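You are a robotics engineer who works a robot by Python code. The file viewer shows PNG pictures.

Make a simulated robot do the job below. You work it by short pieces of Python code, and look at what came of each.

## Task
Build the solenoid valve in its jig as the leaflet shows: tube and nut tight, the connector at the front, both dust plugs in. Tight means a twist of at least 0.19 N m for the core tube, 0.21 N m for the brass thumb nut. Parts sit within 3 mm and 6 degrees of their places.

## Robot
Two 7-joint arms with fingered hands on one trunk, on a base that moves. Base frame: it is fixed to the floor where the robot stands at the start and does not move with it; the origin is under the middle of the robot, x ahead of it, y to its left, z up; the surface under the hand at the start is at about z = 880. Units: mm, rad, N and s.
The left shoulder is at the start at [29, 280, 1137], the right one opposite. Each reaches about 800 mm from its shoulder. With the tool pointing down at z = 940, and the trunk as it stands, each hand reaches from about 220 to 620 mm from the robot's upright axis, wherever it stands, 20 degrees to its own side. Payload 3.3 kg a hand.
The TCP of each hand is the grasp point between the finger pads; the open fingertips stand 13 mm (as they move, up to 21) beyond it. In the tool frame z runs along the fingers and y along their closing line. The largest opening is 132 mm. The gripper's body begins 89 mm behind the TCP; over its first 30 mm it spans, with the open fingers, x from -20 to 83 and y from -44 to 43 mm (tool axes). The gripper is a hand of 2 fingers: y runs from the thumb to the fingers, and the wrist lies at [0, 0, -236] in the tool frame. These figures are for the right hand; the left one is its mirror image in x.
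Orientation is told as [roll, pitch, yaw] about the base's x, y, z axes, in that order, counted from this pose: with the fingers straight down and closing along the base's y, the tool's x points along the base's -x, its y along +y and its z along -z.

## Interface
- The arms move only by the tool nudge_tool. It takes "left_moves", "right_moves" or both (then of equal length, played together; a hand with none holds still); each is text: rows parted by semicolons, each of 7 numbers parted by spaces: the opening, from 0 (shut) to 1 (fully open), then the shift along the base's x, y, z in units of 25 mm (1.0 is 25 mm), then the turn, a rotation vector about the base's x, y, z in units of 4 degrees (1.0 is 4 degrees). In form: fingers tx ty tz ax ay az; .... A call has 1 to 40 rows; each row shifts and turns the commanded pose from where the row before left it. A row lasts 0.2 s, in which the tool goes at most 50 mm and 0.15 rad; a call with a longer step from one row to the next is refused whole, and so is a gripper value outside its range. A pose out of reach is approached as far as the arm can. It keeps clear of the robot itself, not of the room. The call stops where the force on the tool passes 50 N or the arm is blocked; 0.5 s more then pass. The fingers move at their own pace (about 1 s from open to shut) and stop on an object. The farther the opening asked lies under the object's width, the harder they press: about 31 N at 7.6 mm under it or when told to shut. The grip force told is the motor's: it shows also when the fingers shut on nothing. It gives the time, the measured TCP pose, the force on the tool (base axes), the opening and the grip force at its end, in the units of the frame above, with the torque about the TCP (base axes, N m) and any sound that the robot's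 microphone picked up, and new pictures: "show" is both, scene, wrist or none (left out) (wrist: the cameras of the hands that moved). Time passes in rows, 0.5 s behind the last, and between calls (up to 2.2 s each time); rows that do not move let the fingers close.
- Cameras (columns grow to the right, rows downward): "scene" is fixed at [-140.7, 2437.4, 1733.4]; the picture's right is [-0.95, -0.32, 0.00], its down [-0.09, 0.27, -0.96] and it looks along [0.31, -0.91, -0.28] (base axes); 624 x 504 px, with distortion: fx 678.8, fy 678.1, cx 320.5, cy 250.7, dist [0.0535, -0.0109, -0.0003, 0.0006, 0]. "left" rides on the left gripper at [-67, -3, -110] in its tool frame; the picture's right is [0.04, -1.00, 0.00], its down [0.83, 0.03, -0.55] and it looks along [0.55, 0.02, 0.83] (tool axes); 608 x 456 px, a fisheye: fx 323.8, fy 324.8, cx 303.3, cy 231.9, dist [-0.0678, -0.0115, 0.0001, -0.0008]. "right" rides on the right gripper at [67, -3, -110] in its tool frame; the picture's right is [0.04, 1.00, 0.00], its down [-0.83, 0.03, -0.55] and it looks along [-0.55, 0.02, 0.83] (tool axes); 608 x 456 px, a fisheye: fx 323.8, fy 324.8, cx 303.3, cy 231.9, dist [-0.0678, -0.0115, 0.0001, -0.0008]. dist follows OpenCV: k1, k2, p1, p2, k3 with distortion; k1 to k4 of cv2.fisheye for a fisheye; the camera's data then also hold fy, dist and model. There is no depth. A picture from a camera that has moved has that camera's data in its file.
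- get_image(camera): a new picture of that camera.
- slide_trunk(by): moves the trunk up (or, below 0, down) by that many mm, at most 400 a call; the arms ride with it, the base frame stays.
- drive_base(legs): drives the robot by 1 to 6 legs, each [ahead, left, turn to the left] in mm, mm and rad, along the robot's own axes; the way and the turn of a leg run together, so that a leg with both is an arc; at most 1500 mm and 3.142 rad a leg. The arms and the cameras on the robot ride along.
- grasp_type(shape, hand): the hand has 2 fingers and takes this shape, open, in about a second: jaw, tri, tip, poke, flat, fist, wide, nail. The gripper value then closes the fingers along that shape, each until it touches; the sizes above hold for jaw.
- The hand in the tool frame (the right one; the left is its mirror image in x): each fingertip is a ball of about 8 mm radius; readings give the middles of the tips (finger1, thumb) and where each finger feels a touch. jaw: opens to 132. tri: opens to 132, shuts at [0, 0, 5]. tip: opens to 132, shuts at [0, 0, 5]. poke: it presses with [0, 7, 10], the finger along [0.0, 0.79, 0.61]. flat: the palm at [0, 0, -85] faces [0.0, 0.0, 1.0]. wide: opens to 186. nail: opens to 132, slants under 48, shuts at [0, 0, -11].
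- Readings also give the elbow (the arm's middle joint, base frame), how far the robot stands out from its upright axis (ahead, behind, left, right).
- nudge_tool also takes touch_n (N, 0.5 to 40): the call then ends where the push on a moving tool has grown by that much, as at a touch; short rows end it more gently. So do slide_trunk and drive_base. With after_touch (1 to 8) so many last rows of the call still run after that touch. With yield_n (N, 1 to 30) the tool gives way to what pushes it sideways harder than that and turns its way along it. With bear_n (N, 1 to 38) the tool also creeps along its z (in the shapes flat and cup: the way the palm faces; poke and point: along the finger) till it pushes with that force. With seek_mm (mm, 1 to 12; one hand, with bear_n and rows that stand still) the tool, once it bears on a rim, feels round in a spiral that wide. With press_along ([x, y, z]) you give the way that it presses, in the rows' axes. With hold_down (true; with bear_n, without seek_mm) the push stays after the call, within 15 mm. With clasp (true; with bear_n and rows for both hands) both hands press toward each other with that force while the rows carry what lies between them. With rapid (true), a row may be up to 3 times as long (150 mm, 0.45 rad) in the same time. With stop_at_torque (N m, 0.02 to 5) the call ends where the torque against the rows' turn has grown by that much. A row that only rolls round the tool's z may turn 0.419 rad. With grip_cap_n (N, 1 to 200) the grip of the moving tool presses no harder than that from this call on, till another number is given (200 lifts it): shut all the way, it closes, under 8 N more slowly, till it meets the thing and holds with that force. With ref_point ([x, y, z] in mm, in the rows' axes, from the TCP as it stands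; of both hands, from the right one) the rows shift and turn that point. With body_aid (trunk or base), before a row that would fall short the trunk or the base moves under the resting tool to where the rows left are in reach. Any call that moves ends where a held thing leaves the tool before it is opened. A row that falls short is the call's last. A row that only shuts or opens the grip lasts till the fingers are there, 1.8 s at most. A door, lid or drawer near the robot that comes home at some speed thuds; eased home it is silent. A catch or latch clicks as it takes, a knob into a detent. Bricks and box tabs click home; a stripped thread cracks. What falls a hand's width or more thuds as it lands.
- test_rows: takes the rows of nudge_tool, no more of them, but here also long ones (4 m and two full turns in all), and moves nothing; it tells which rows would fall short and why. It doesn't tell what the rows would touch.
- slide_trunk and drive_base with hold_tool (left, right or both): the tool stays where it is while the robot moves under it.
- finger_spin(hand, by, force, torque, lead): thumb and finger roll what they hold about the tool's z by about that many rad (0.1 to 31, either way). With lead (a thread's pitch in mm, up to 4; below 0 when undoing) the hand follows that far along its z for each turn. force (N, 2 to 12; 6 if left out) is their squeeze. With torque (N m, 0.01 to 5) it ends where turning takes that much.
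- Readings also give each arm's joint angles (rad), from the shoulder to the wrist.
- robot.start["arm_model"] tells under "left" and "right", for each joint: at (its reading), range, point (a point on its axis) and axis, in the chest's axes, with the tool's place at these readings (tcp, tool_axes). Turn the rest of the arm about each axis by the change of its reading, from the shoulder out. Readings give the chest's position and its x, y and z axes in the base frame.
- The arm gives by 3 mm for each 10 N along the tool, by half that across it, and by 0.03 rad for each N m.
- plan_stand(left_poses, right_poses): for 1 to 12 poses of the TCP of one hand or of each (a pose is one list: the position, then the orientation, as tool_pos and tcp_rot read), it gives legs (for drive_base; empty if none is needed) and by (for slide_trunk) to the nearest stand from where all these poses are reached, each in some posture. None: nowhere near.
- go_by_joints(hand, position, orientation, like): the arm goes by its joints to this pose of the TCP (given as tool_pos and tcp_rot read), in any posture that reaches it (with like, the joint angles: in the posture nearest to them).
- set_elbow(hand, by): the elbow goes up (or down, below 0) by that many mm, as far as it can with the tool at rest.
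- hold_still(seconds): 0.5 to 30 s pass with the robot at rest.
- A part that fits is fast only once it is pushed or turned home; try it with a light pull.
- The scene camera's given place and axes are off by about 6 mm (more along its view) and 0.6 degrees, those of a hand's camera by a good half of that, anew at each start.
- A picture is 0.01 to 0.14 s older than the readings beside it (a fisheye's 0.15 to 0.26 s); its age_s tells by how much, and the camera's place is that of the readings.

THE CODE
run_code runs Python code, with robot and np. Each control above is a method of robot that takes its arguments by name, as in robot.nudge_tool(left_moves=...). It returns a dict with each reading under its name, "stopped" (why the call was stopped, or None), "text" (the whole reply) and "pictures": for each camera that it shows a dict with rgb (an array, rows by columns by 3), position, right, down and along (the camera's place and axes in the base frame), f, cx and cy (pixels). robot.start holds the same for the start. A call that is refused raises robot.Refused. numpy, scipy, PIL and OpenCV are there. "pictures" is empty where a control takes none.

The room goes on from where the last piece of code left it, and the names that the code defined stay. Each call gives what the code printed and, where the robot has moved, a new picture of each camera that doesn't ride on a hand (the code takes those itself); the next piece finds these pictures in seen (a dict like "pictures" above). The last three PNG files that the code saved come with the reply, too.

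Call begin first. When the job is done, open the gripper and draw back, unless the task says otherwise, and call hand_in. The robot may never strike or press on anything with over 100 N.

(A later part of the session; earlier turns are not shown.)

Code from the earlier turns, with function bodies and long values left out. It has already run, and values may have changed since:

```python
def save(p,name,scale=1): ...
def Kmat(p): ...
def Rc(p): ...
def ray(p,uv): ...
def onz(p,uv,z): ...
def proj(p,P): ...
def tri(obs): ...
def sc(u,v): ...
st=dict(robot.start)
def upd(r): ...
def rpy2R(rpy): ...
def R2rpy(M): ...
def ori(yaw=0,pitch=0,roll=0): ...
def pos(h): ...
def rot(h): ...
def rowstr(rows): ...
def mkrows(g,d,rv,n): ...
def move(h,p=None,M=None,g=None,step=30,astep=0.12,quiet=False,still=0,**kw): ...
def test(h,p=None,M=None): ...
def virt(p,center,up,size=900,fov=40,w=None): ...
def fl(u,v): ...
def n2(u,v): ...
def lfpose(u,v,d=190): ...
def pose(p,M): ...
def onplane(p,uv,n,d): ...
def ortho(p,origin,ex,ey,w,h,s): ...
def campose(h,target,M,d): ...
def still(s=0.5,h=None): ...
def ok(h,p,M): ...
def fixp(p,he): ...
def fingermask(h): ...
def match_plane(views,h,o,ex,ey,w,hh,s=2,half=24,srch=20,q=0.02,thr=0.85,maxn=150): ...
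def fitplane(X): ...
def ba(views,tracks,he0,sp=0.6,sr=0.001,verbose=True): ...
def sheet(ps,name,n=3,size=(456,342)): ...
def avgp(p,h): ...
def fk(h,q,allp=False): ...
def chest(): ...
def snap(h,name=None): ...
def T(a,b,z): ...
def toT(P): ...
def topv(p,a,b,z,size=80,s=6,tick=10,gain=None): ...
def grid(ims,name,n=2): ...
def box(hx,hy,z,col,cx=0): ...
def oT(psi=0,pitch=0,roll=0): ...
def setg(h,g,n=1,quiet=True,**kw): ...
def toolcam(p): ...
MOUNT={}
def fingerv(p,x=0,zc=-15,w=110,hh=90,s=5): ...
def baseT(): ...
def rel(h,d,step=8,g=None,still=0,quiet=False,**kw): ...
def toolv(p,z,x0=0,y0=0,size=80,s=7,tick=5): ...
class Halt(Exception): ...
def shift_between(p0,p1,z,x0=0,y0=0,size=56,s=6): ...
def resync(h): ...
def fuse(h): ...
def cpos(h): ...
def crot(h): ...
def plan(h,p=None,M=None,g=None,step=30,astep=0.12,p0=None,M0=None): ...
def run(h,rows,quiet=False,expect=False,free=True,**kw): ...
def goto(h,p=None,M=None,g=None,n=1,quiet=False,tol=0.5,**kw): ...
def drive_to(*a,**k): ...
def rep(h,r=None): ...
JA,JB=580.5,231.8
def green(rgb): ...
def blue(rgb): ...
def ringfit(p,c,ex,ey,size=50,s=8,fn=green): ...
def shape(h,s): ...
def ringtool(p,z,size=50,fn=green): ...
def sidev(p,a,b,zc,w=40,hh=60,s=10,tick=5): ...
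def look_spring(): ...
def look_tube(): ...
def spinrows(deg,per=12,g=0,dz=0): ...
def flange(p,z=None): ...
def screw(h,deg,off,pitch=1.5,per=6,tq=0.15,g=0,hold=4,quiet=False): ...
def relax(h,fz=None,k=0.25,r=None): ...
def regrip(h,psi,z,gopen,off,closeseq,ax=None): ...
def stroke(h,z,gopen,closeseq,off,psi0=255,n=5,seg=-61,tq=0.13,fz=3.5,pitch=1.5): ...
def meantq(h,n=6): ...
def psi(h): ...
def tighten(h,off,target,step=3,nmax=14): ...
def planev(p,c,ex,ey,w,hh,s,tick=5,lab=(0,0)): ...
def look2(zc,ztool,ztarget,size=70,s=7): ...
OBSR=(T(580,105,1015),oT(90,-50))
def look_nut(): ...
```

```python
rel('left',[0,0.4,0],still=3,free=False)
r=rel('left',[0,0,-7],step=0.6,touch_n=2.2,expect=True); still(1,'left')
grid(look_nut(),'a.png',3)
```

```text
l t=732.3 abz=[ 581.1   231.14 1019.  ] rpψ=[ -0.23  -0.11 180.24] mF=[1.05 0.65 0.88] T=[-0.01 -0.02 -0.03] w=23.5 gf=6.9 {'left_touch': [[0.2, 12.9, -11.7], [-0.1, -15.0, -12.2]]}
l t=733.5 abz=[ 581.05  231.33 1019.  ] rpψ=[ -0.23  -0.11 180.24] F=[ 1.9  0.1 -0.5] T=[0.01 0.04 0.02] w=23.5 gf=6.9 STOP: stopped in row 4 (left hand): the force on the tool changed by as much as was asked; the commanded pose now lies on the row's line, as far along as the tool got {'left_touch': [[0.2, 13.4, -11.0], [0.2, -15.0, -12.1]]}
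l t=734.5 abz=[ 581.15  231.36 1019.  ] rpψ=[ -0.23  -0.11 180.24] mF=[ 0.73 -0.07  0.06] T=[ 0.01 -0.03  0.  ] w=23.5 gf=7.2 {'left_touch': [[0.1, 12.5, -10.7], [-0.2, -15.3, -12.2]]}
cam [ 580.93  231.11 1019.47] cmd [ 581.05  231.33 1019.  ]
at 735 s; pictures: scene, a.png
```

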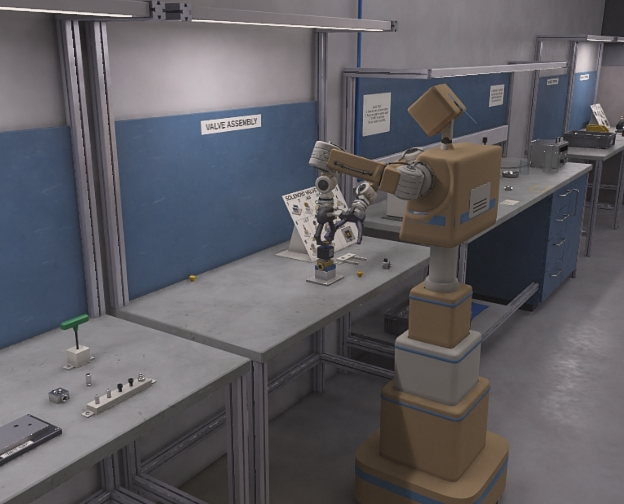

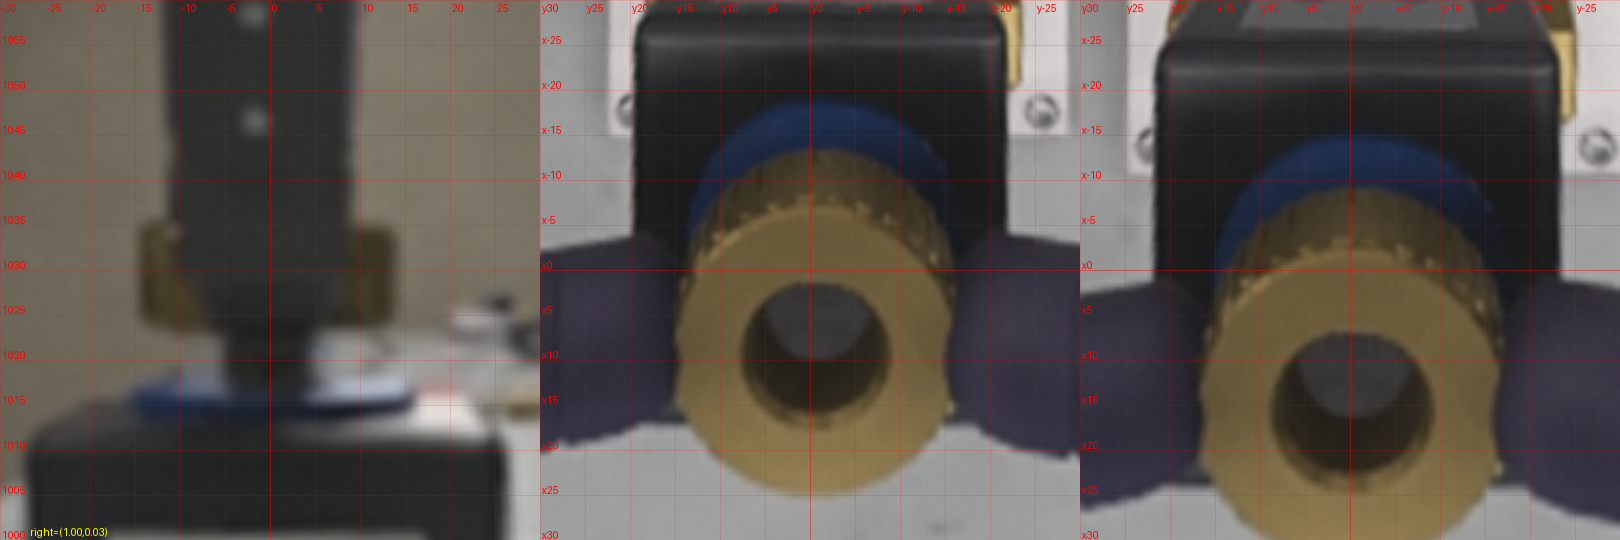

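```python
rel('left',[0.1,0,-0.7],still=4,free=False)
ims=[]
for i in range(4):
    r=screw('left',-57,[0.4,-1.0,0],pitch=1.5,tq=0.12,per=5)
    if r['stopped']: break
    F=toT(r['left_mean force'])
    if np.linalg.norm(F[:2])>2 or abs(F[2]-1.5)>1.5: relax('left',1.5)
    ims.append(sidev(snap('right'),JA,JB,1025,50,40,12))
grid(ims,'a.png',2)
```

```text
l t=735.6 abz=[ 580.63  232.57 1018.9 ] rpψ=[ -0.23  -0.11 180.24] mF=[ 0.48 -0.56  2.04] T=[0. 0. 0.] w=23.5 gf=7.2 {'left_touch': [[0.3, 12.9, -11.0], [-0.4, -15.6, -11.1]]}
l t=738.9 abz=[ 580.82  233.03 1019.  ] rpψ=[ -0.11   0.11 123.18] mF=[-0.34 -0.96  1.21] T=[ 0.04 -0.01  0.  ] w=23.3 gf=6.9 {'left_touch': [[-0.1, 13.2, -10.6], [-0.6, -14.4, -11.8]]}
l t=742.2 abz=[ 579.74  233.58 1018.1 ] rpψ=[ 0.    0.23 66.05] mF=[-2.33 -1.84  0.89] T=[-0.   -0.03  0.03] w=23.0 gf=7.3 {'left_touch': [[0.2, 12.8, -11.0], [0.3, -14.9, -12.1]]}
l t=743.9 abz=[ 579.57  233.43 1018.1 ] rpψ=[ 0.06  0.29 66.28] mF=[-1.37 -1.26  0.7 ] T=[ 0.05 -0.02  0.04] w=23.0 gf=7.3 {'left_touch': [[-0.2, 13.4, -11.5], [0.5, -15.6, -12.1]]}
l t=747.2 abz=[ 580.57  233.17 1017.4 ] rpψ=[-0.17 -0.06  9.16] mF=[-2.    0.59  0.59] T=[ 0.02 -0.04  0.03] w=22.9 gf=7.1 {'left_touch': [[0.1, 13.4, -11.1], [0.5, -15.1, -12.0]]}
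l t=748.9 abz=[ 580.13  233.27 1017.3 ] rpψ=[-0.17 -0.06  9.27] mF=[-1.85 -0.72  0.82] T=[ 0.01 -0.03  0.02] w=22.9 gf=7.1 {'left_touch': [[-0.1, 14.1, -11.9], [-0.3, -15.1, -11.0]]}
l t=752.2 abz=[ 581.16  232.91 1016.9 ] rpψ=[ -0.29   0.17 -48.02] mF=[-1.8   1.35  1.38] T=[-0.03 -0.04  0.03] w=22.9 gf=7.8 {'left_touch': [[-0.8, 13.9, -11.5], [-0.3, -15.2, -12.0]]}
l t=753.9 abz=[ 580.6   233.08 1016.9 ] rpψ=[ -0.29   0.23 -47.97] mF=[0.17 1.49 1.07] T=[-0.06  0.02  0.  ] w=23.2 gf=6.9 {'left_touch': [[0.6, 13.7, -11.6], [0.3, -15.0, -12.1]]}
at 754 s; pictures: scene, a.png
```

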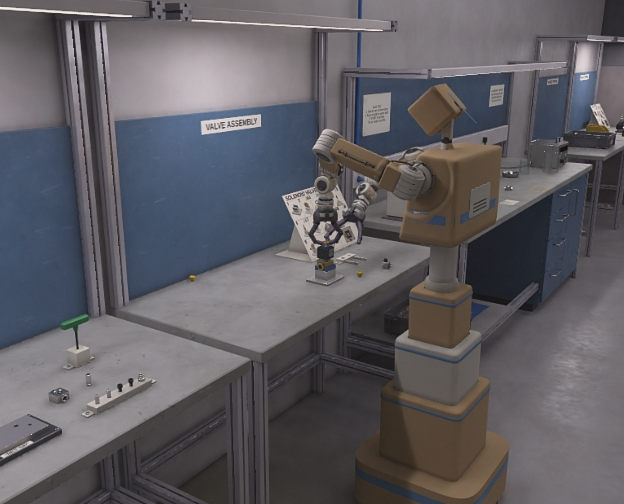

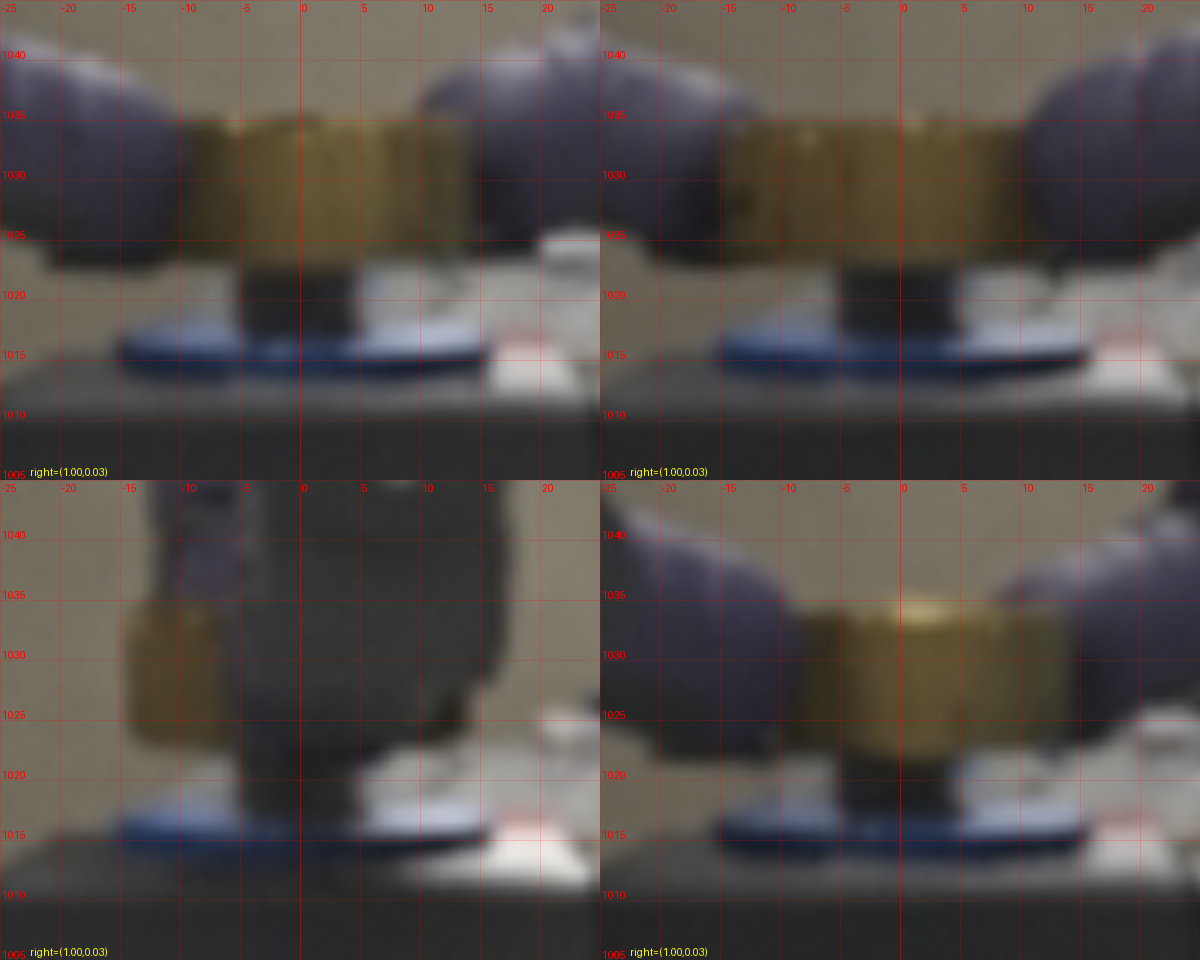

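```python
run('left',[[g,0,0,0,0,0,0] for g in (0.2,0.24,0.28,0.33)],grip_cap_n=200); resync('left')
rel('left',[0,0,35],step=6,still=1)
shape('left','tip'); setg('left',0.36,1)
AX=np.array([580.6,232.7])
run('left',spinrows(303,16,g=0.36)+[[0.36,0,0,0,0,0,0]]*2,quiet=True)
goto('left',T(AX[0],AX[1],1030)-oT(255)@[0,-0.7,0],oT(255),step=4)
p=snap('left'); grid([toolv(p,pos('left')[2]-1032,size=60,s=9),sidev(snap('right'),JA,JB,1025,60,60,9)],'a.png')
```

```text
l t=755.9 abz=[ 581.    233.49 1017.2 ] rpψ=[ -0.29   0.23 -47.97] mF=[0.13 0.46 0.22] T=[-0.    0.04  0.02] w=40.4 gf=0.1
l t=757.5 abz=[ 580.07  232.32 1051.9 ] rpψ=[ -0.29   0.23 -47.97] F=[-0.2  0.3 -0.2] T=[ 0.01 -0.02  0.01] w=40.4 gf=0.0
l t=766.6 abz=[ 582.01  232.82 1030.  ] rpψ=[  0.06   0.   255.2 ] mF=[ 0.44 -0.29  0.24] T=[ 0.04  0.03 -0.03] w=47.7 gf=0.1
at 767 s; pictures: scene, a.png
```

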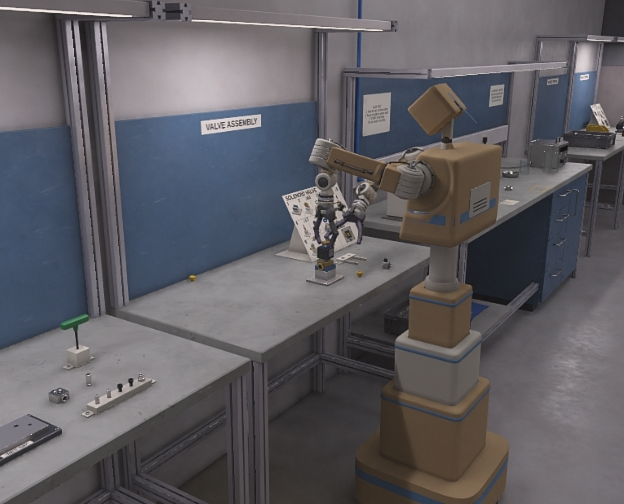

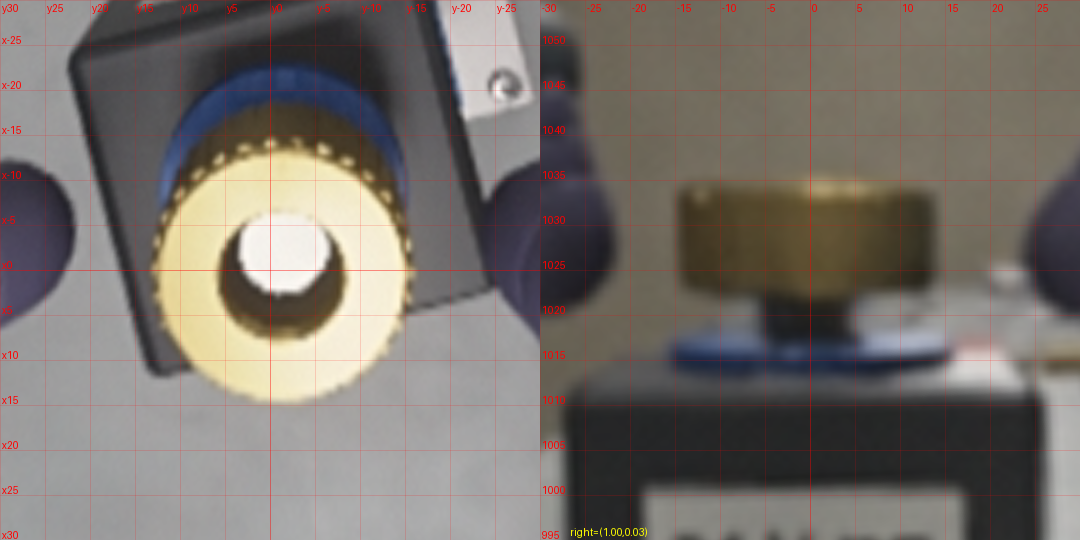

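```python
CSN=(0.28,0.24,0.2,0.15,0.1,0,0,0)
def stroke(h,z,gopen,closeseq,off,psi0=255,n=5,seg=-61,tq=0.13,fz=2.5,pitch=1.5):
    regrip(h,psi0,z,gopen,off,closeseq)
    for i in range(n):
        r=screw(h,seg,off,pitch=pitch,tq=tq,per=5)
        if r['stopped']: return r
        F=toT(r[h+'_mean force'])
        if toT(st[h+'_wrist_torque'])[2]>0.15: r['stopped']='torque'; return r
        if np.linalg.norm(F[:2])>2.5 or abs(F[2]-fz)>2.5: relax(h,fz)
    return r
ims=[]
for k in range(2):
    r=stroke('left',1030,0.36,CSN,[0.2,-0.8,0],pitch=2.0)
    ims.append(sidev(snap('right'),JA,JB,1020,70,50,10))
    if r['stopped']: break
grid(ims,'a.png',2)
```

```text
l t=768.3 abz=[ 581.36  232.14 1031.2 ] rpψ=[  0.06  -0.11 254.85] mF=[-0.02 -0.04  0.32] T=[-0.01  0.03  0.01] w=47.7 gf=0.1
l t=770.7 abz=[ 581.11  232.28 1030.8 ] rpψ=[  0.11  -0.11 254.74] mF=[-0.36  0.09  0.01] T=[ 0.01 -0.01 -0.02] w=27.5 gf=30.6 {'left_touch': [[0.1, 13.3, 2.8], [0.7, -15.8, 3.5]]}
l t=774.2 abz=[ 580.63  231.74 1029.1 ] rpψ=[  0.06  -0.23 194.11] mF=[-2.07  1.01  0.6 ] T=[-0.02 -0.01  0.02] w=27.7 gf=30.6 {'left_touch': [[-0.3, 13.2, 3.0], [-0.2, -14.7, 2.2]]}
l t=777.7 abz=[ 578.22  232.67 1029.8 ] rpψ=[  0.17  -0.17 132.92] mF=[2.09 2.2  0.23] T=[ 0.03 -0.01  0.05] w=27.6 gf=30.9 {'left_touch': [[0.0, 14.1, 3.1], [-0.1, -15.4, 2.1]]}
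l t=779.4 abz=[ 578.54  232.64 1029.7 ] rpψ=[  0.29  -0.29 133.14] mF=[-0.45  2.21  0.82] T=[-0.01 -0.    0.02] w=27.6 gf=30.9 {'left_touch': [[-0.2, 12.9, 3.2], [-0.5, -14.3, 3.3]]}
l t=782.9 abz=[ 580.52  233.37 1029.3 ] rpψ=[ 0.    0.   72.12] mF=[2.79 1.38 0.73] T=[0.01 0.   0.06] w=27.3 gf=30.8 {'left_touch': [[0.5, 13.7, 3.1], [0.1, -15.3, 3.2]]}
l t=784.6 abz=[ 581.    233.49 1029.2 ] rpψ=[ 0.06 -0.06 72.3 ] mF=[ 2.66 -0.35  0.59] T=[ 0.02 -0.    0.06] w=27.3 gf=31.3 {'left_touch': [[-0.7, 12.5, 2.6], [-0.6, -14.6, 3.0]]}
l t=788.1 abz=[ 580.88  233.98 1028.4 ] rpψ=[ 0.17  0.   10.93] mF=[ 1.75 -2.38  0.7 ] T=[-0.05  0.01  0.01] w=27.2 gf=31.2 {'left_touch': [[1.1, 12.8, 3.1], [0.2, -15.3, 2.9]]}
l t=789.8 abz=[ 581.    233.91 1028.3 ] rpψ=[ 0.17  0.11 11.22] mF=[ 0.83 -1.18  0.72] T=[ 0.03 -0.    0.  ] w=27.2 gf=30.8 {'left_touch': [[-0.2, 13.4, 2.6], [0.0, -15.0, 3.0]]}
l t=793.3 abz=[ 581.49  233.21 1029.2 ] rpψ=[  0.11  -0.06 -50.09] mF=[-0.05 -1.8   3.27] T=[-0.05  0.03  0.04] w=27.2 gf=31.4 {'left_touch': [[-0.3, 13.0, 3.1], [-0.4, -14.8, 3.0]]}
l t=800.2 abz=[ 581.84  232.26 1029.5 ] rpψ=[  0.23   0.06 254.79] mF=[0.3  0.17 0.08] T=[-0.01  0.02 -0.05] w=48.1 gf=0.1
l t=802.4 abz=[ 581.57  232.5  1029.  ] rpψ=[  0.23   0.06 254.79] mF=[-0.58  0.    0.06] T=[-0.02 -0.01 -0.04] w=27.5 gf=31.3 {'left_touch': [[0.1, 13.3, 3.4], [-0.8, -14.8, 2.9]]}
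l t=805.9 abz=[ 580.15  231.62 1029.6 ] rpψ=[  0.17  -0.17 193.99] mF=[-0.16  0.95 -0.13] T=[-0.07 -0.03  0.01] w=27.2 gf=31.0 {'left_touch': [[-0.3, 12.7, 3.6], [-0.1, -14.9, 3.1]]}
l t=807.6 abz=[ 580.22  231.74 1029.3 ] rpψ=[  0.17  -0.17 194.11] mF=[-0.2  -0.02  0.04] T=[-0.02  0.    0.03] w=27.2 gf=30.7 {'left_touch': [[-0.3, 13.1, 2.8], [-0.5, -15.5, 2.6]]}
l t=811.1 abz=[ 579.64  232.   1029.4 ] rpψ=[  0.29  -0.11 133.2 ] mF=[-0.74 -0.86  0.19] T=[-0.05  0.02  0.02] w=27.1 gf=30.6 {'left_touch': [[0.1, 12.9, 4.2], [-0.7, -13.8, 2.6]]}
l t=814.6 abz=[ 578.88  232.11 1028.  ] rpψ=[ 0.4   0.   72.35] mF=[-0.16 -0.66  0.09] T=[-0.01  0.04  0.03] w=27.1 gf=30.6 {'left_touch': [[0.0, 12.6, 3.4], [0.4, -15.5, 3.2]]}
l t=818.1 abz=[ 579.82  233.29 1028.3 ] rpψ=[ 0.34  0.11 11.45] mF=[-0.99 -1.09  0.02] T=[-0.01 -0.02 -0.01] w=27.1 gf=30.9 {'left_touch': [[-0.2, 13.5, 3.3], [-0.3, -14.8, 3.0]]}
l t=821.6 abz=[ 581.4   232.36 1027.9 ] rpψ=[  0.17   0.23 -49.86] mF=[-1.85 -0.35 -0.4 ] T=[ 0.03  0.03 -0.01] w=27.1 gf=31.0 {'left_touch': [[0.1, 12.4, 4.0], [-0.1, -15.6, 2.8]]}
l t=823.3 abz=[ 581.31  232.33 1027.9 ] rpψ=[  0.17   0.23 -49.86] mF=[-2.31 -0.98  0.25] T=[-0.02 -0.03  0.03] w=27.1 gf=31.4 {'left_touch': [[0.8, 12.4, 4.1], [-0.8, -15.0, 3.4]]}
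at 823 s; pictures: scene, a.png
```

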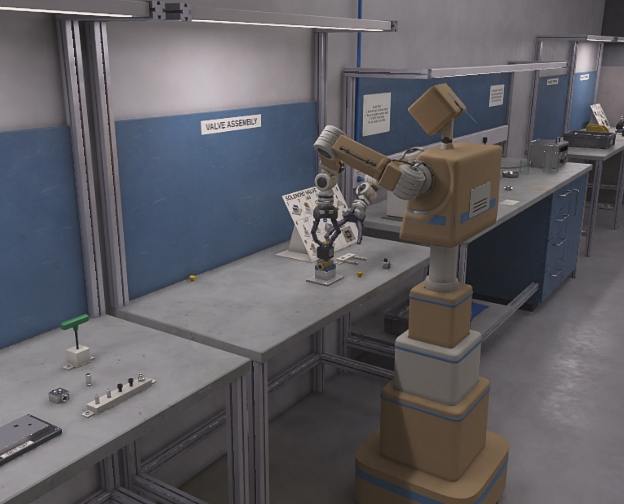

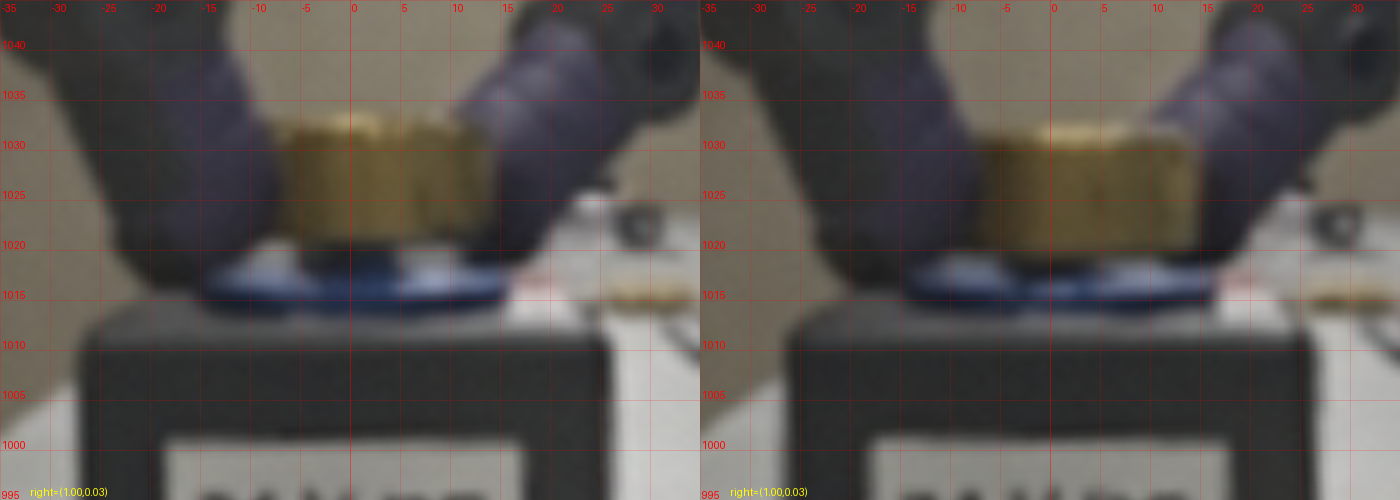

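```python
def stroke(h,z,gopen,closeseq,off,psi0=255,n=5,seg=-61,tq=0.13,pitch=1.5):
    regrip(h,psi0,z,gopen,off,closeseq)
    for i in range(n):
        r=screw(h,seg,off,pitch=pitch,tq=tq,per=5,quiet=True); F=toT(r.get(h+'_mean force',st[h+'_ft_force']))
        print('  psi %.0f z %.1f Tz %.2f'%(psi(h),pos(h)[2],toT(st[h+'_wrist_torque'])[2]),F)
        if r['stopped']: return r
        if toT(st[h+'_wrist_torque'])[2]>0.13: r['stopped']='torque'; return r
        if np.linalg.norm(F[:2])>3 or F[2]<-1.5 or F[2]>4: relax(h,1.0)
    return r
ims=[]
for k in range(3):
    r=stroke('left',1029.8,0.36,CSN,[0.1,-0.9,0],pitch=1.5,tq=0.11)
    ims.append(sidev(snap('right'),JA,JB,1020,70,50,10))
    if r['stopped']: break
grid(ims,'a.png',2)
```

```text
l t=829.7 abz=[ 581.86  232.58 1031.2 ] rpψ=[ -0.11  -0.06 254.97] mF=[-0.03 -0.01 -0.03] T=[-0.    0.05  0.01] w=47.5 gf=0.0
l t=832.1 abz=[ 581.59  232.82 1030.7 ] rpψ=[ -0.17  -0.06 254.97] mF=[-0.27  0.01  0.06] T=[-0.   -0.03 -0.06] w=26.5 gf=30.9 {'left_touch': [[-0.5, 12.5, 4.2], [-0.4, -14.8, 2.6]]}
  psi 194 z 1030.8 Tz 0.00 [-0.47 -0.55 -0.31]
  psi 133 z 1029.6 Tz -0.01 [ 0.7  -0.98 -0.15]
  psi 72 z 1029.9 Tz 0.05 [ 0.49 -1.13  0.1 ]
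  psi 11 z 1029.8 Tz 0.01 [-0.05 -1.39  0.21]
  psi -50 z 1030.0 Tz 0.03 [-0.75 -1.4  -0.13]
l t=857.4 abz=[ 581.86  232.58 1030.3 ] rpψ=[  0.11   0.17 255.08] mF=[ 0.48 -0.34  0.11] T=[-0.02  0.03 -0.03] w=47.0 gf=0.2
l t=859.4 abz=[ 581.59  232.82 1030.3 ] rpψ=[  0.11   0.06 254.91] mF=[-0.41  0.2   0.09] T=[ 0.02 -0.01  0.  ] w=29.5 gf=31.0 {'left_touch': [[0.5, 13.1, 3.1], [-1.2, -15.0, 2.5]]}
  psi 194 z 1029.1 Tz 0.04 [ 1.91 -0.1   1.21]
  psi 133 z 1029.4 Tz 0.04 [2.6 0.8 1. ]
  psi 72 z 1029.1 Tz 0.02 [-0.18 -0.8  -0.06]
  psi 11 z 1028.7 Tz 0.03 [-1.03 -0.55  0.27]
l t=877.0 abz=[ 580.37  234.36 1028.2 ] rpψ=[  0.17   0.   -45.79] F=[-1.7  0.4  0.3] T=[-0.02  0.    0.05] w=28.8 gf=30.9 STOP: stopped in row 13 (left hand): the torque grew by the amount asked; the commanded pose is now the measured one {'left_touch': [[0.2, 12.9, 3.2], [-0.1, -15.1, 3.5]]}
  psi -46 z 1028.2 Tz 0.05 [-1.75  0.37  0.3 ]
at 877 s; pictures: scene, a.png
```

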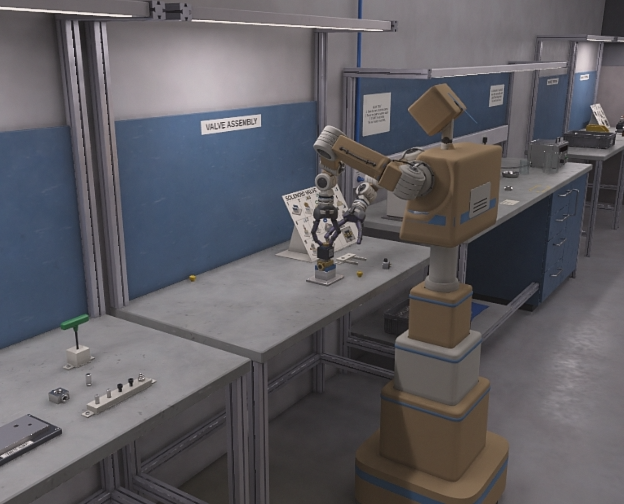

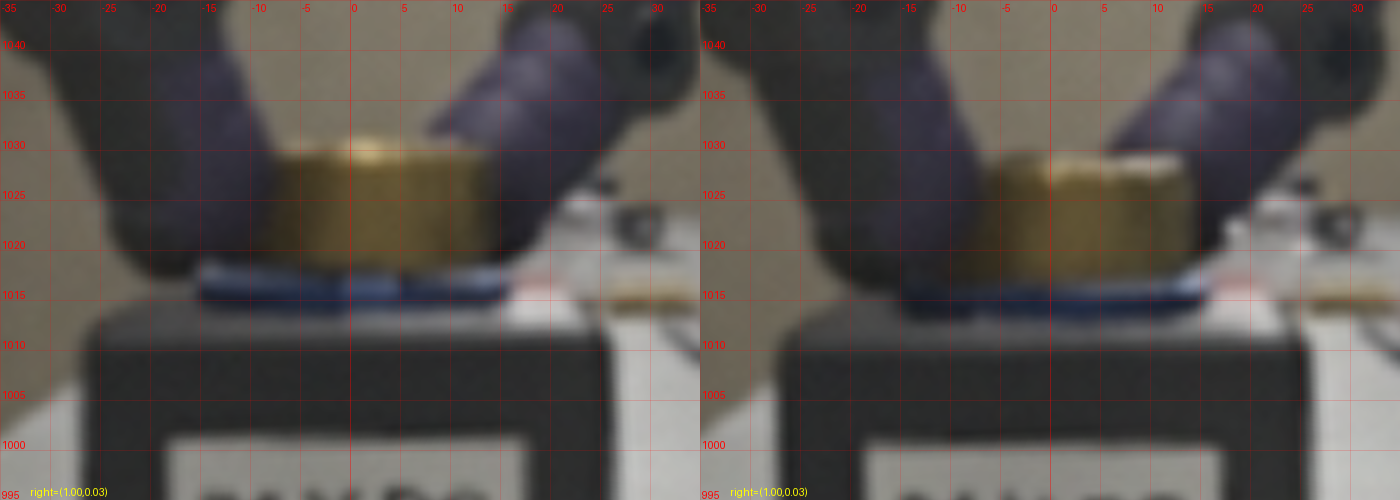

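```python
regrip('left',200,1029.0,0.36,[0.1,-0.9,0],CSN); pa=snap('left')
print(meantq('left',4))
tighten('left',[0.1,-0.9,0],0.29,step=3,nmax=12); pb=snap('left')
grid([topv(p,JA,JB,1013.5,80,8,5) for p in (pa,pb)],'a.png')
```

```text
l t=882.6 abz=[ 581.9   230.83 1028.9 ] rpψ=[  0.06  -0.23 199.96] mF=[ 0.06  0.21 -0.1 ] T=[-0.01  0.02 -0.01] w=47.6 gf=0.1
l t=885.0 abz=[ 581.43  231.85 1028.2 ] rpψ=[  0.23  -0.23 199.91] mF=[-0.31  0.51 -0.09] T=[-0.01  0.02 -0.05] w=26.7 gf=31.2 {'left_touch': [[1.1, 13.1, 4.2], [-0.7, -15.0, 2.7]]}
(array([-0.02,  0.  , -0.07]), array([-0.52,  0.83,  0.28]))
psi 197.1 Tz 0.052 F [-1.31 -0.21 -0.18] [[0.1, 13.5, 3.7], [-0.9, -14.9, 2.9]] 26.4 {}
psi 194.0 Tz 0.158 F [-0.62 -0.98  0.08] [[0.5, 12.5, 3.9], [-0.1, -15.1, 2.6]] 26.4 {}
psi 191.3 Tz 0.158 F [-0.87 -1.09  0.12] [[-0.2, 12.8, 4.2], [-0.1, -15.5, 2.6]] 26.4 {}
psi 188.4 Tz 0.165 F [0.05 2.33 0.14] [[0.4, 12.9, 4.3], [-0.2, -14.9, 3.3]] 26.6 {}
psi 185.1 Tz 0.215 F [-2.31  1.45 -0.05] [[0.5, 13.3, 4.0], [-0.7, -15.2, 2.2]] 26.6 {}
psi 182.4 Tz 0.200 F [-1.62 -0.57 -0.16] [[0.5, 12.8, 3.9], [0.2, -14.9, 3.0]] 26.3 {}
psi 179.5 Tz 0.210 F [0.26 1.59 0.05] [[0.1, 12.9, 3.6], [-0.1, -15.2, 3.6]] 26.1 {}
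psi 176.6 Tz 0.242 F [ 0.36  2.09 -0.02] [[0.5, 13.2, 3.5], [0.2, -15.2, 4.7]] 26.1 {}
psi 173.5 Tz 0.242 F [-0.71 -1.07 -2.84] [[0.1, 12.8, 4.2], [0.2, -14.4, 4.1]] 26.2 {}
psi 170.7 Tz 0.260 F [-1.55 -1.03 -1.28] [[0.7, 13.2, 3.5], [-0.1, -14.6, 4.3]] 26.2 {}
psi 167.8 Tz 0.268 F [-1.12 -1.39 -0.6 ] [[-0.1, 13.6, 3.7], [0.4, -14.5, 4.2]] 26.2 {}
psi 164.4 Tz 0.295 F [-1.22 -1.3  -0.5 ] [[-0.3, 12.4, 4.5], [0.0, -14.9, 3.7]] 26.2 {}
at 921 s; pictures: scene, a.png
```

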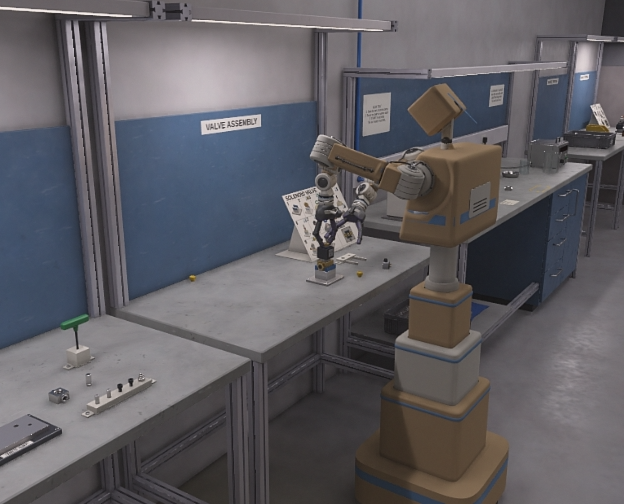

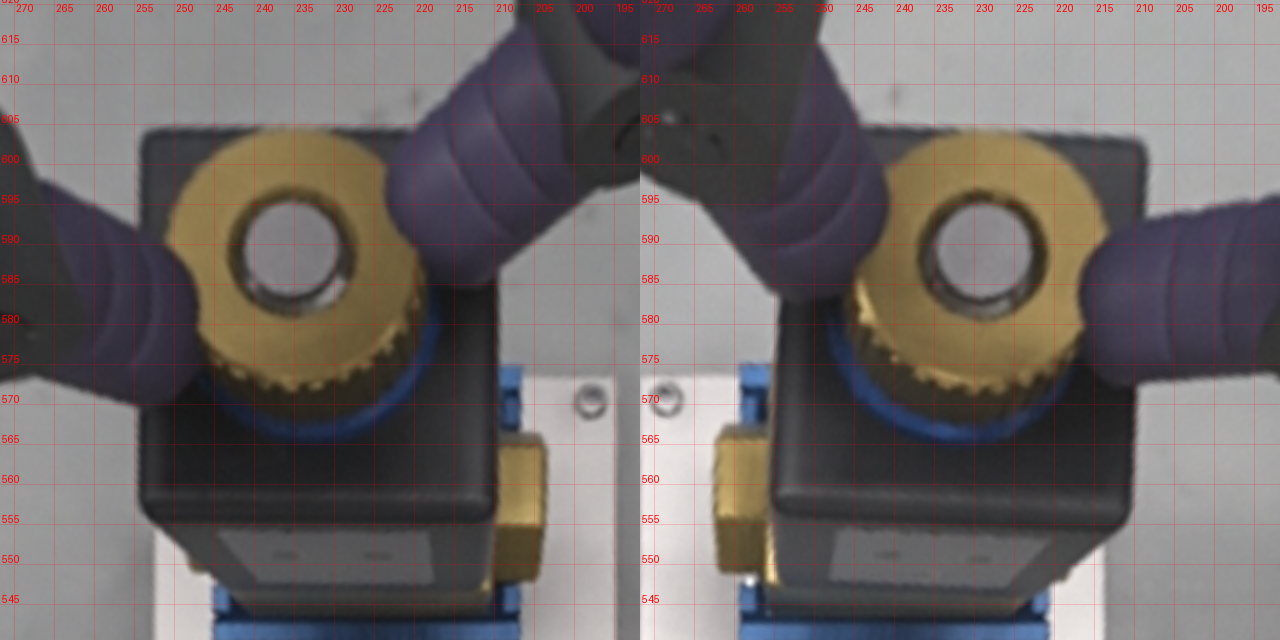

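```python
print(meantq('left',10))
run('left',[[g,0,0,0,0,0,0] for g in (0.15,0.2,0.24,0.3,0.38)]); print(meantq('left',6)); resync('left')
rel('left',[0,0,45],step=8,still=2)
goto('left',T(580,232,1075),oT(180),n=0)
p=snap('left','nut_done'); pr=snap('right','nut_done_r')
grid([topv(p,JA-10,JB,1013.5,90,7,5),sidev(pr,JA,JB,990,90,90,7)],'a.png')
```

```text
(array([0.02, 0.  , 0.29]), array([-1.34, -1.17, -0.65]))
l t=929.0 abz=[ 580.67  230.82 1030.  ] rpψ=[  0.57   0.06 163.86] mF=[-0.26 -0.19 -0.89] T=[ 0.03 -0.04  0.  ] w=48.4 gf=0.0
(array([ 0.01,  0.  , -0.01]), array([ 0.05, -0.08, -0.11]))
l t=933.7 abz=[ 581.5   230.42 1075.5 ] rpψ=[  0.57   0.06 163.97] mF=[-0.47 -0.29 -0.28] T=[-0.03  0.   -0.01] w=48.7 gf=0.0
l t=934.9 abz=[ 580.66  234.02 1075.1 ] rpψ=[ -0.4    0.4  180.13] mF=[-0.28  0.32 -0.06] T=[0.   0.02 0.01] w=48.7 gf=0.0
at 935 s; pictures: scene, a.png
```

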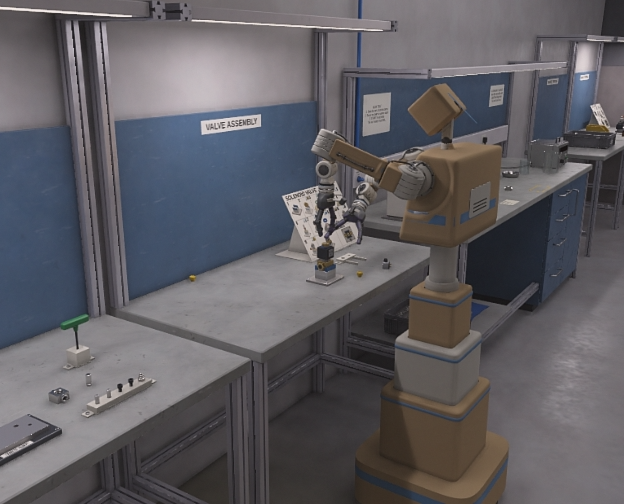

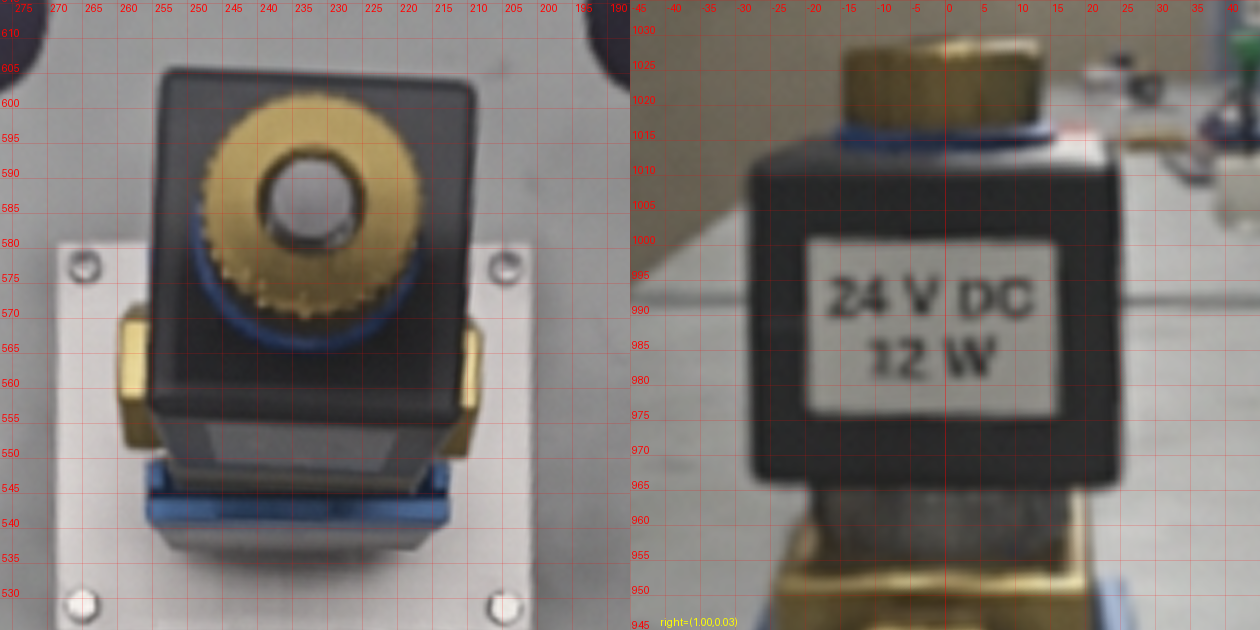

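```python
goto('left',T(520,380,1085),oT(90),n=0); shape('left','jaw')
goto('right',T(530,20,1070),oT(90,-25),n=0)
goto('right',T(470,-250,1070),oT(45,0),n=0)
drive_to(170,350,0); rep('left'); rep('right')
sv=[]
for P,M in [(T(450,-25,1000),oT(45)),(T(440,-30,985),oT(-10)),(T(450,-30,985),oT(90)),(T(450,-30,985),oT(170))]:
    if not ok('right',P,M): continue
    goto('right',P,M,n=0,g=0.6); sv.append(snap('right')); print(st['right_joint angles'])
sheet(sv,'a.png',2,(608,456))
```

```text
l t=939.1 abz=[ 520.36  381.8  1084.  ] rpψ=[-0.29  0.   89.94] mF=[ 0.    0.23 -0.01] T=[-0.02  0.04 -0.03] w=48.7 gf=0.0
r t=941.5 abz=[ 530.21   21.86 1070.1 ] rpψ=[ -0.17 -24.92  90.06] mF=[-0.01 -0.22  0.31] T=[0.05 0.02 0.04] w=131.0 gf=0.0
r t=944.5 abz=[ 471.08 -249.   1069.4 ] rpψ=[-0.11  0.17 45.02] mF=[-0.06 -0.15 -0.01] T=[-0.   -0.02 -0.03] w=131.0 gf=0.1
base [174.03 347.49  -0.81] None {}
l t=947.1 abz=[ 522.33  660.28 1085.  ] rpψ=[-0.29 -0.06 89.94] F=[ 0.5 -0.3 -0.6] T=[ 0.   -0.01 -0.01] w=131.3 gf=0.1
r t=947.1 abz=[ 472.38   32.42 1069.7 ] rpψ=[ 0.    0.23 45.14] F=[-0.2 -0.3  0.4] T=[-0.03  0.03  0.02] w=131.0 gf=0.0
r t=949.3 abz=[452.18 -24.1  998.9 ] rpψ=[ 0.    0.11 45.14] mF=[ 0.11  0.13 -0.03] T=[-0.04 -0.03  0.01] w=78.4 gf=0.1
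[1.997, 1.073, -2.187, 2.258, -1.262, -0.002, 0.326]
r t=951.6 abz=[440.16 -30.33 985.5 ] rpψ=[ -0.23   0.   -10.32] mF=[ 0.04 -0.03  0.03] T=[-0.03 -0.02  0.02] w=78.4 gf=0.0
[1.929, 1.114, -2.171, 2.276, -1.258, -0.068, 1.272]
r t=955.2 abz=[448.67 -30.49 986.4 ] rpψ=[ 0.29 -0.17 90.  ] mF=[ 0.32 -0.21  0.19] T=[-0.02 -0.01 -0.02] w=78.4 gf=0.1
[1.946, 1.086, -2.218, 2.224, -1.215, -0.049, -0.508]
r t=958.0 abz=[450.81 -30.35 986.3 ] rpψ=[ -0.11  -0.23 170.04] mF=[-0.32 -0.07  0.25] T=[0.   0.02 0.01] w=78.4 gf=0.2
[1.957, 1.08, -2.231, 2.222, -1.208, -0.045, -1.906]
at 958 s; pictures: scene, a.png
```

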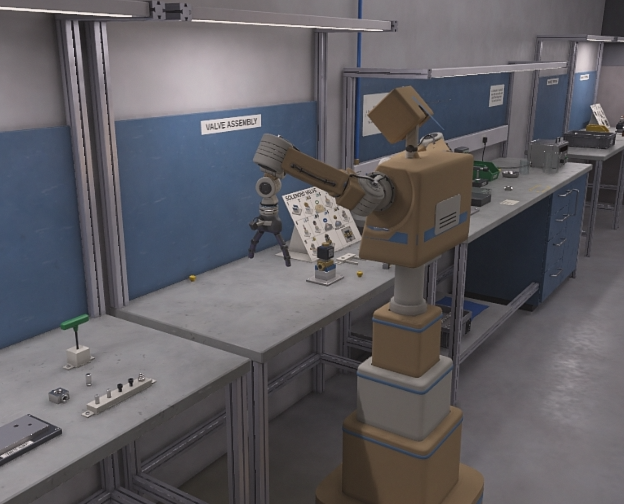

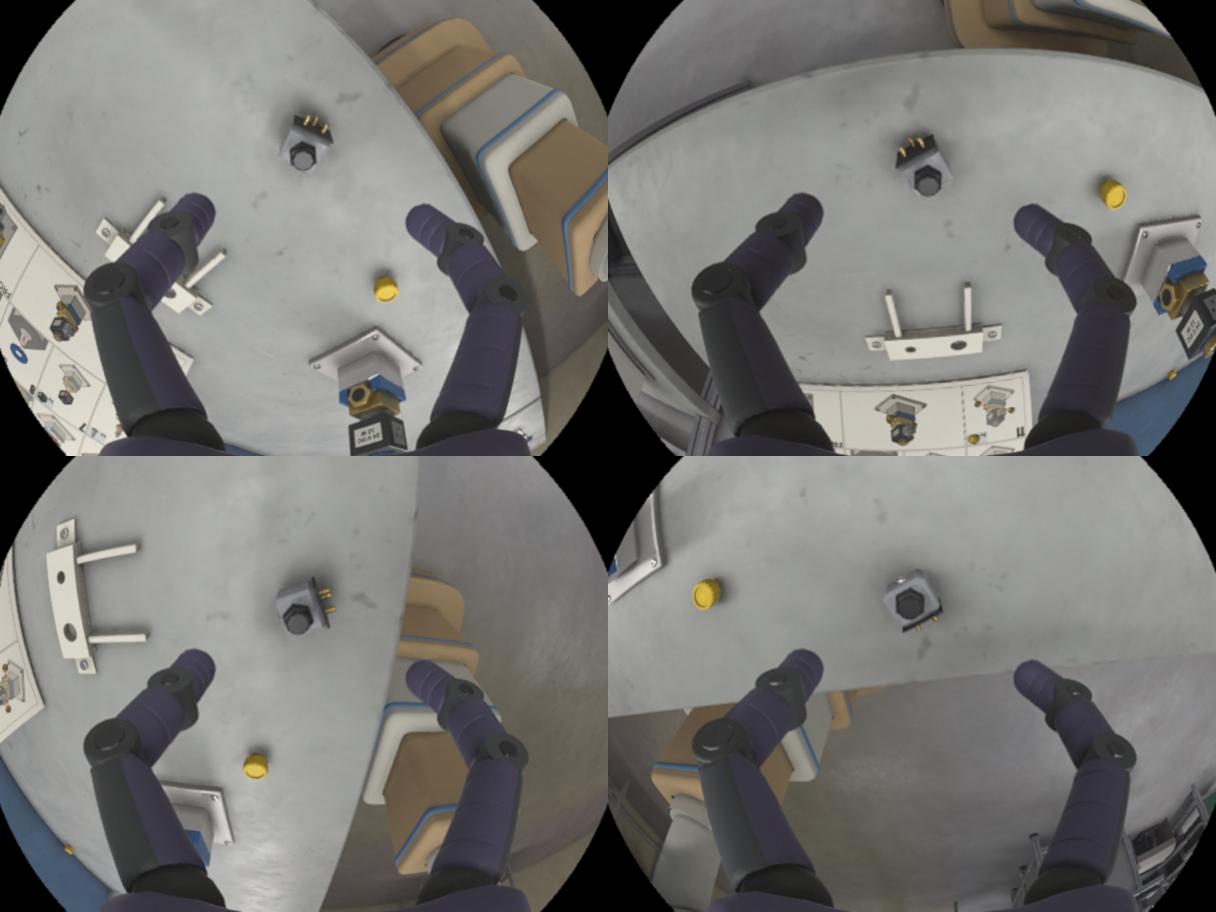

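```python
svc=sv
grid([topv(p,455,-28,908,60,9,5) for p in sv],'a.png',2)
grid([topv(p,494,125,900,40,10,5) for p in sv],'b.png',4)
```

```text
at 958 s; pictures: a.png, b.png
```

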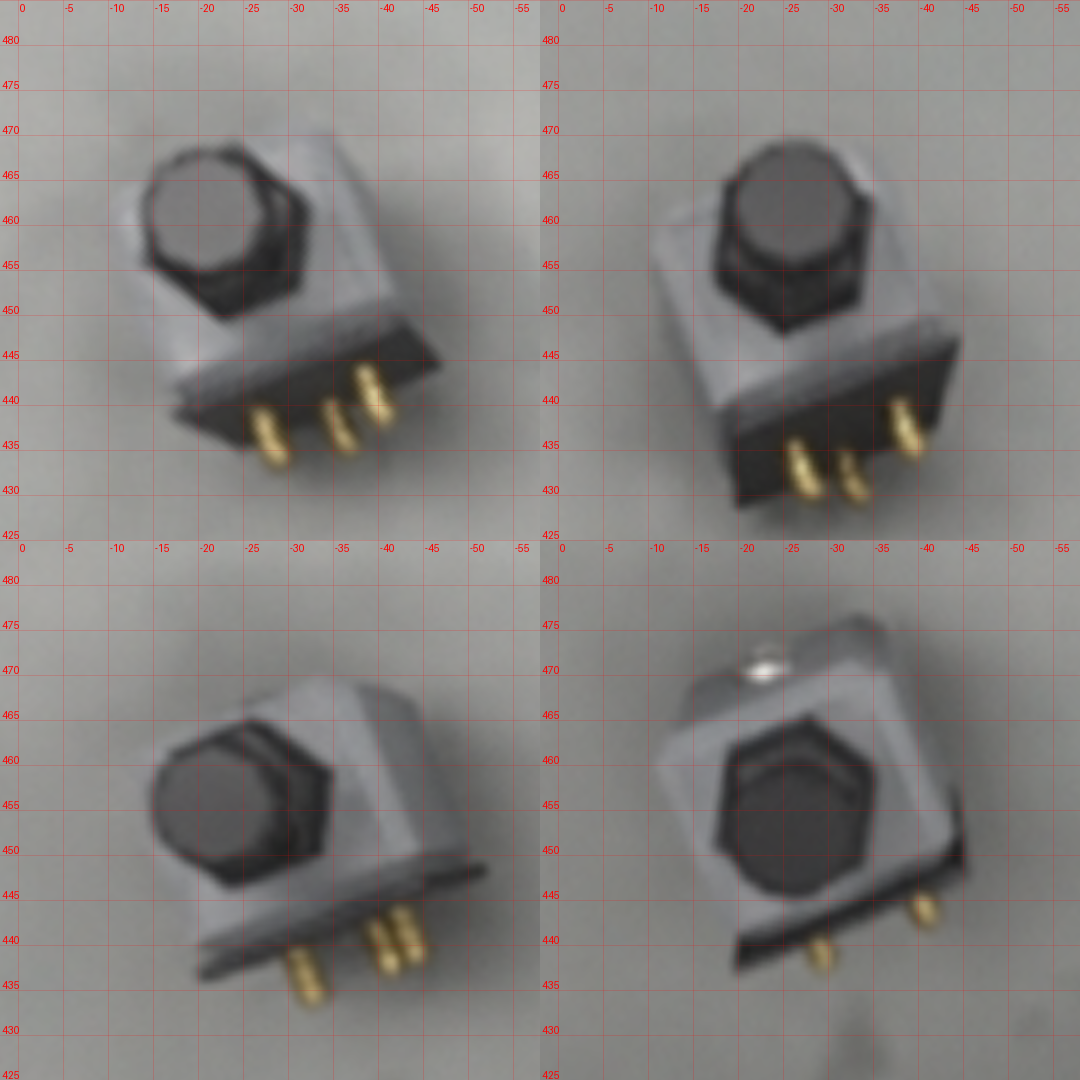

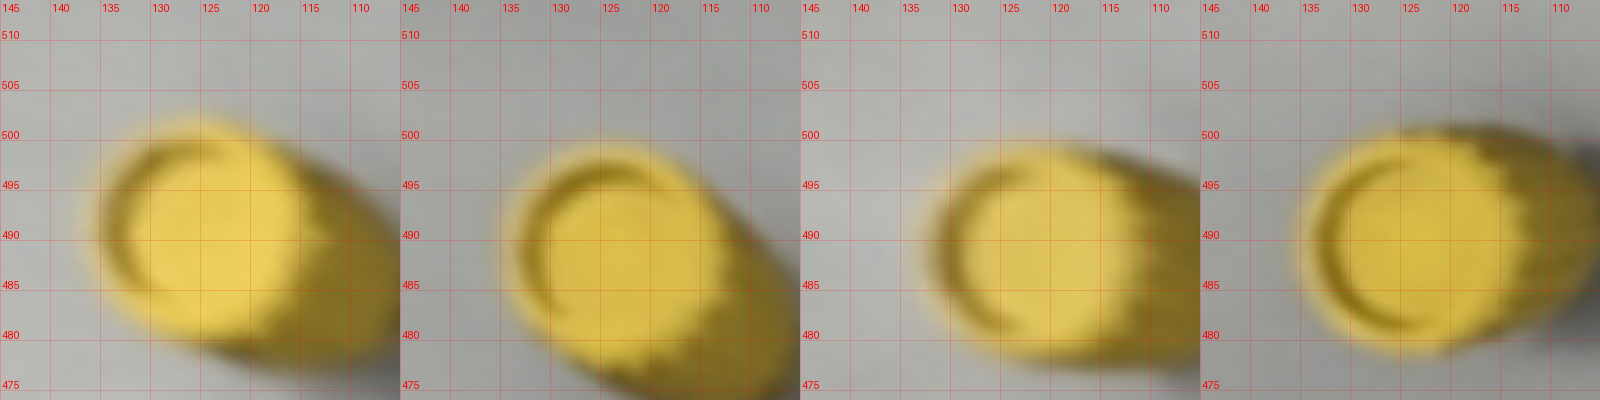

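```python
M=oT(202.8)
goto('right',T(455.3,-26.8,945),M,g=0.38); p0=snap('right'); z0=pos('right')[2]
goto('right',T(455.3,-26.8,899.5),M,step=6); p1=snap('right'); z1=pos('right')[2]
grid([toolv(p0,z0-908.5,size=60,s=9),toolv(p1,z1-908.5,size=60,s=9),toolv(p1,z1-881,size=60,s=9)],'a.png',3)
```

```text
r t=959.5 abz=[455.8 -27.7 945. ] rpψ=[  0.06  -0.46 202.88] mF=[ 0.41  0.1  -0.32] T=[ 0.   -0.01 -0.01] w=49.4 gf=0.1
r t=961.6 abz=[454.88 -27.73 899.9 ] rpψ=[  0.    -0.06 202.71] mF=[-0.01 -0.2   0.24] T=[-0.01  0.02 -0.03] w=49.4 gf=0.1
at 962 s; pictures: scene, a.png
```

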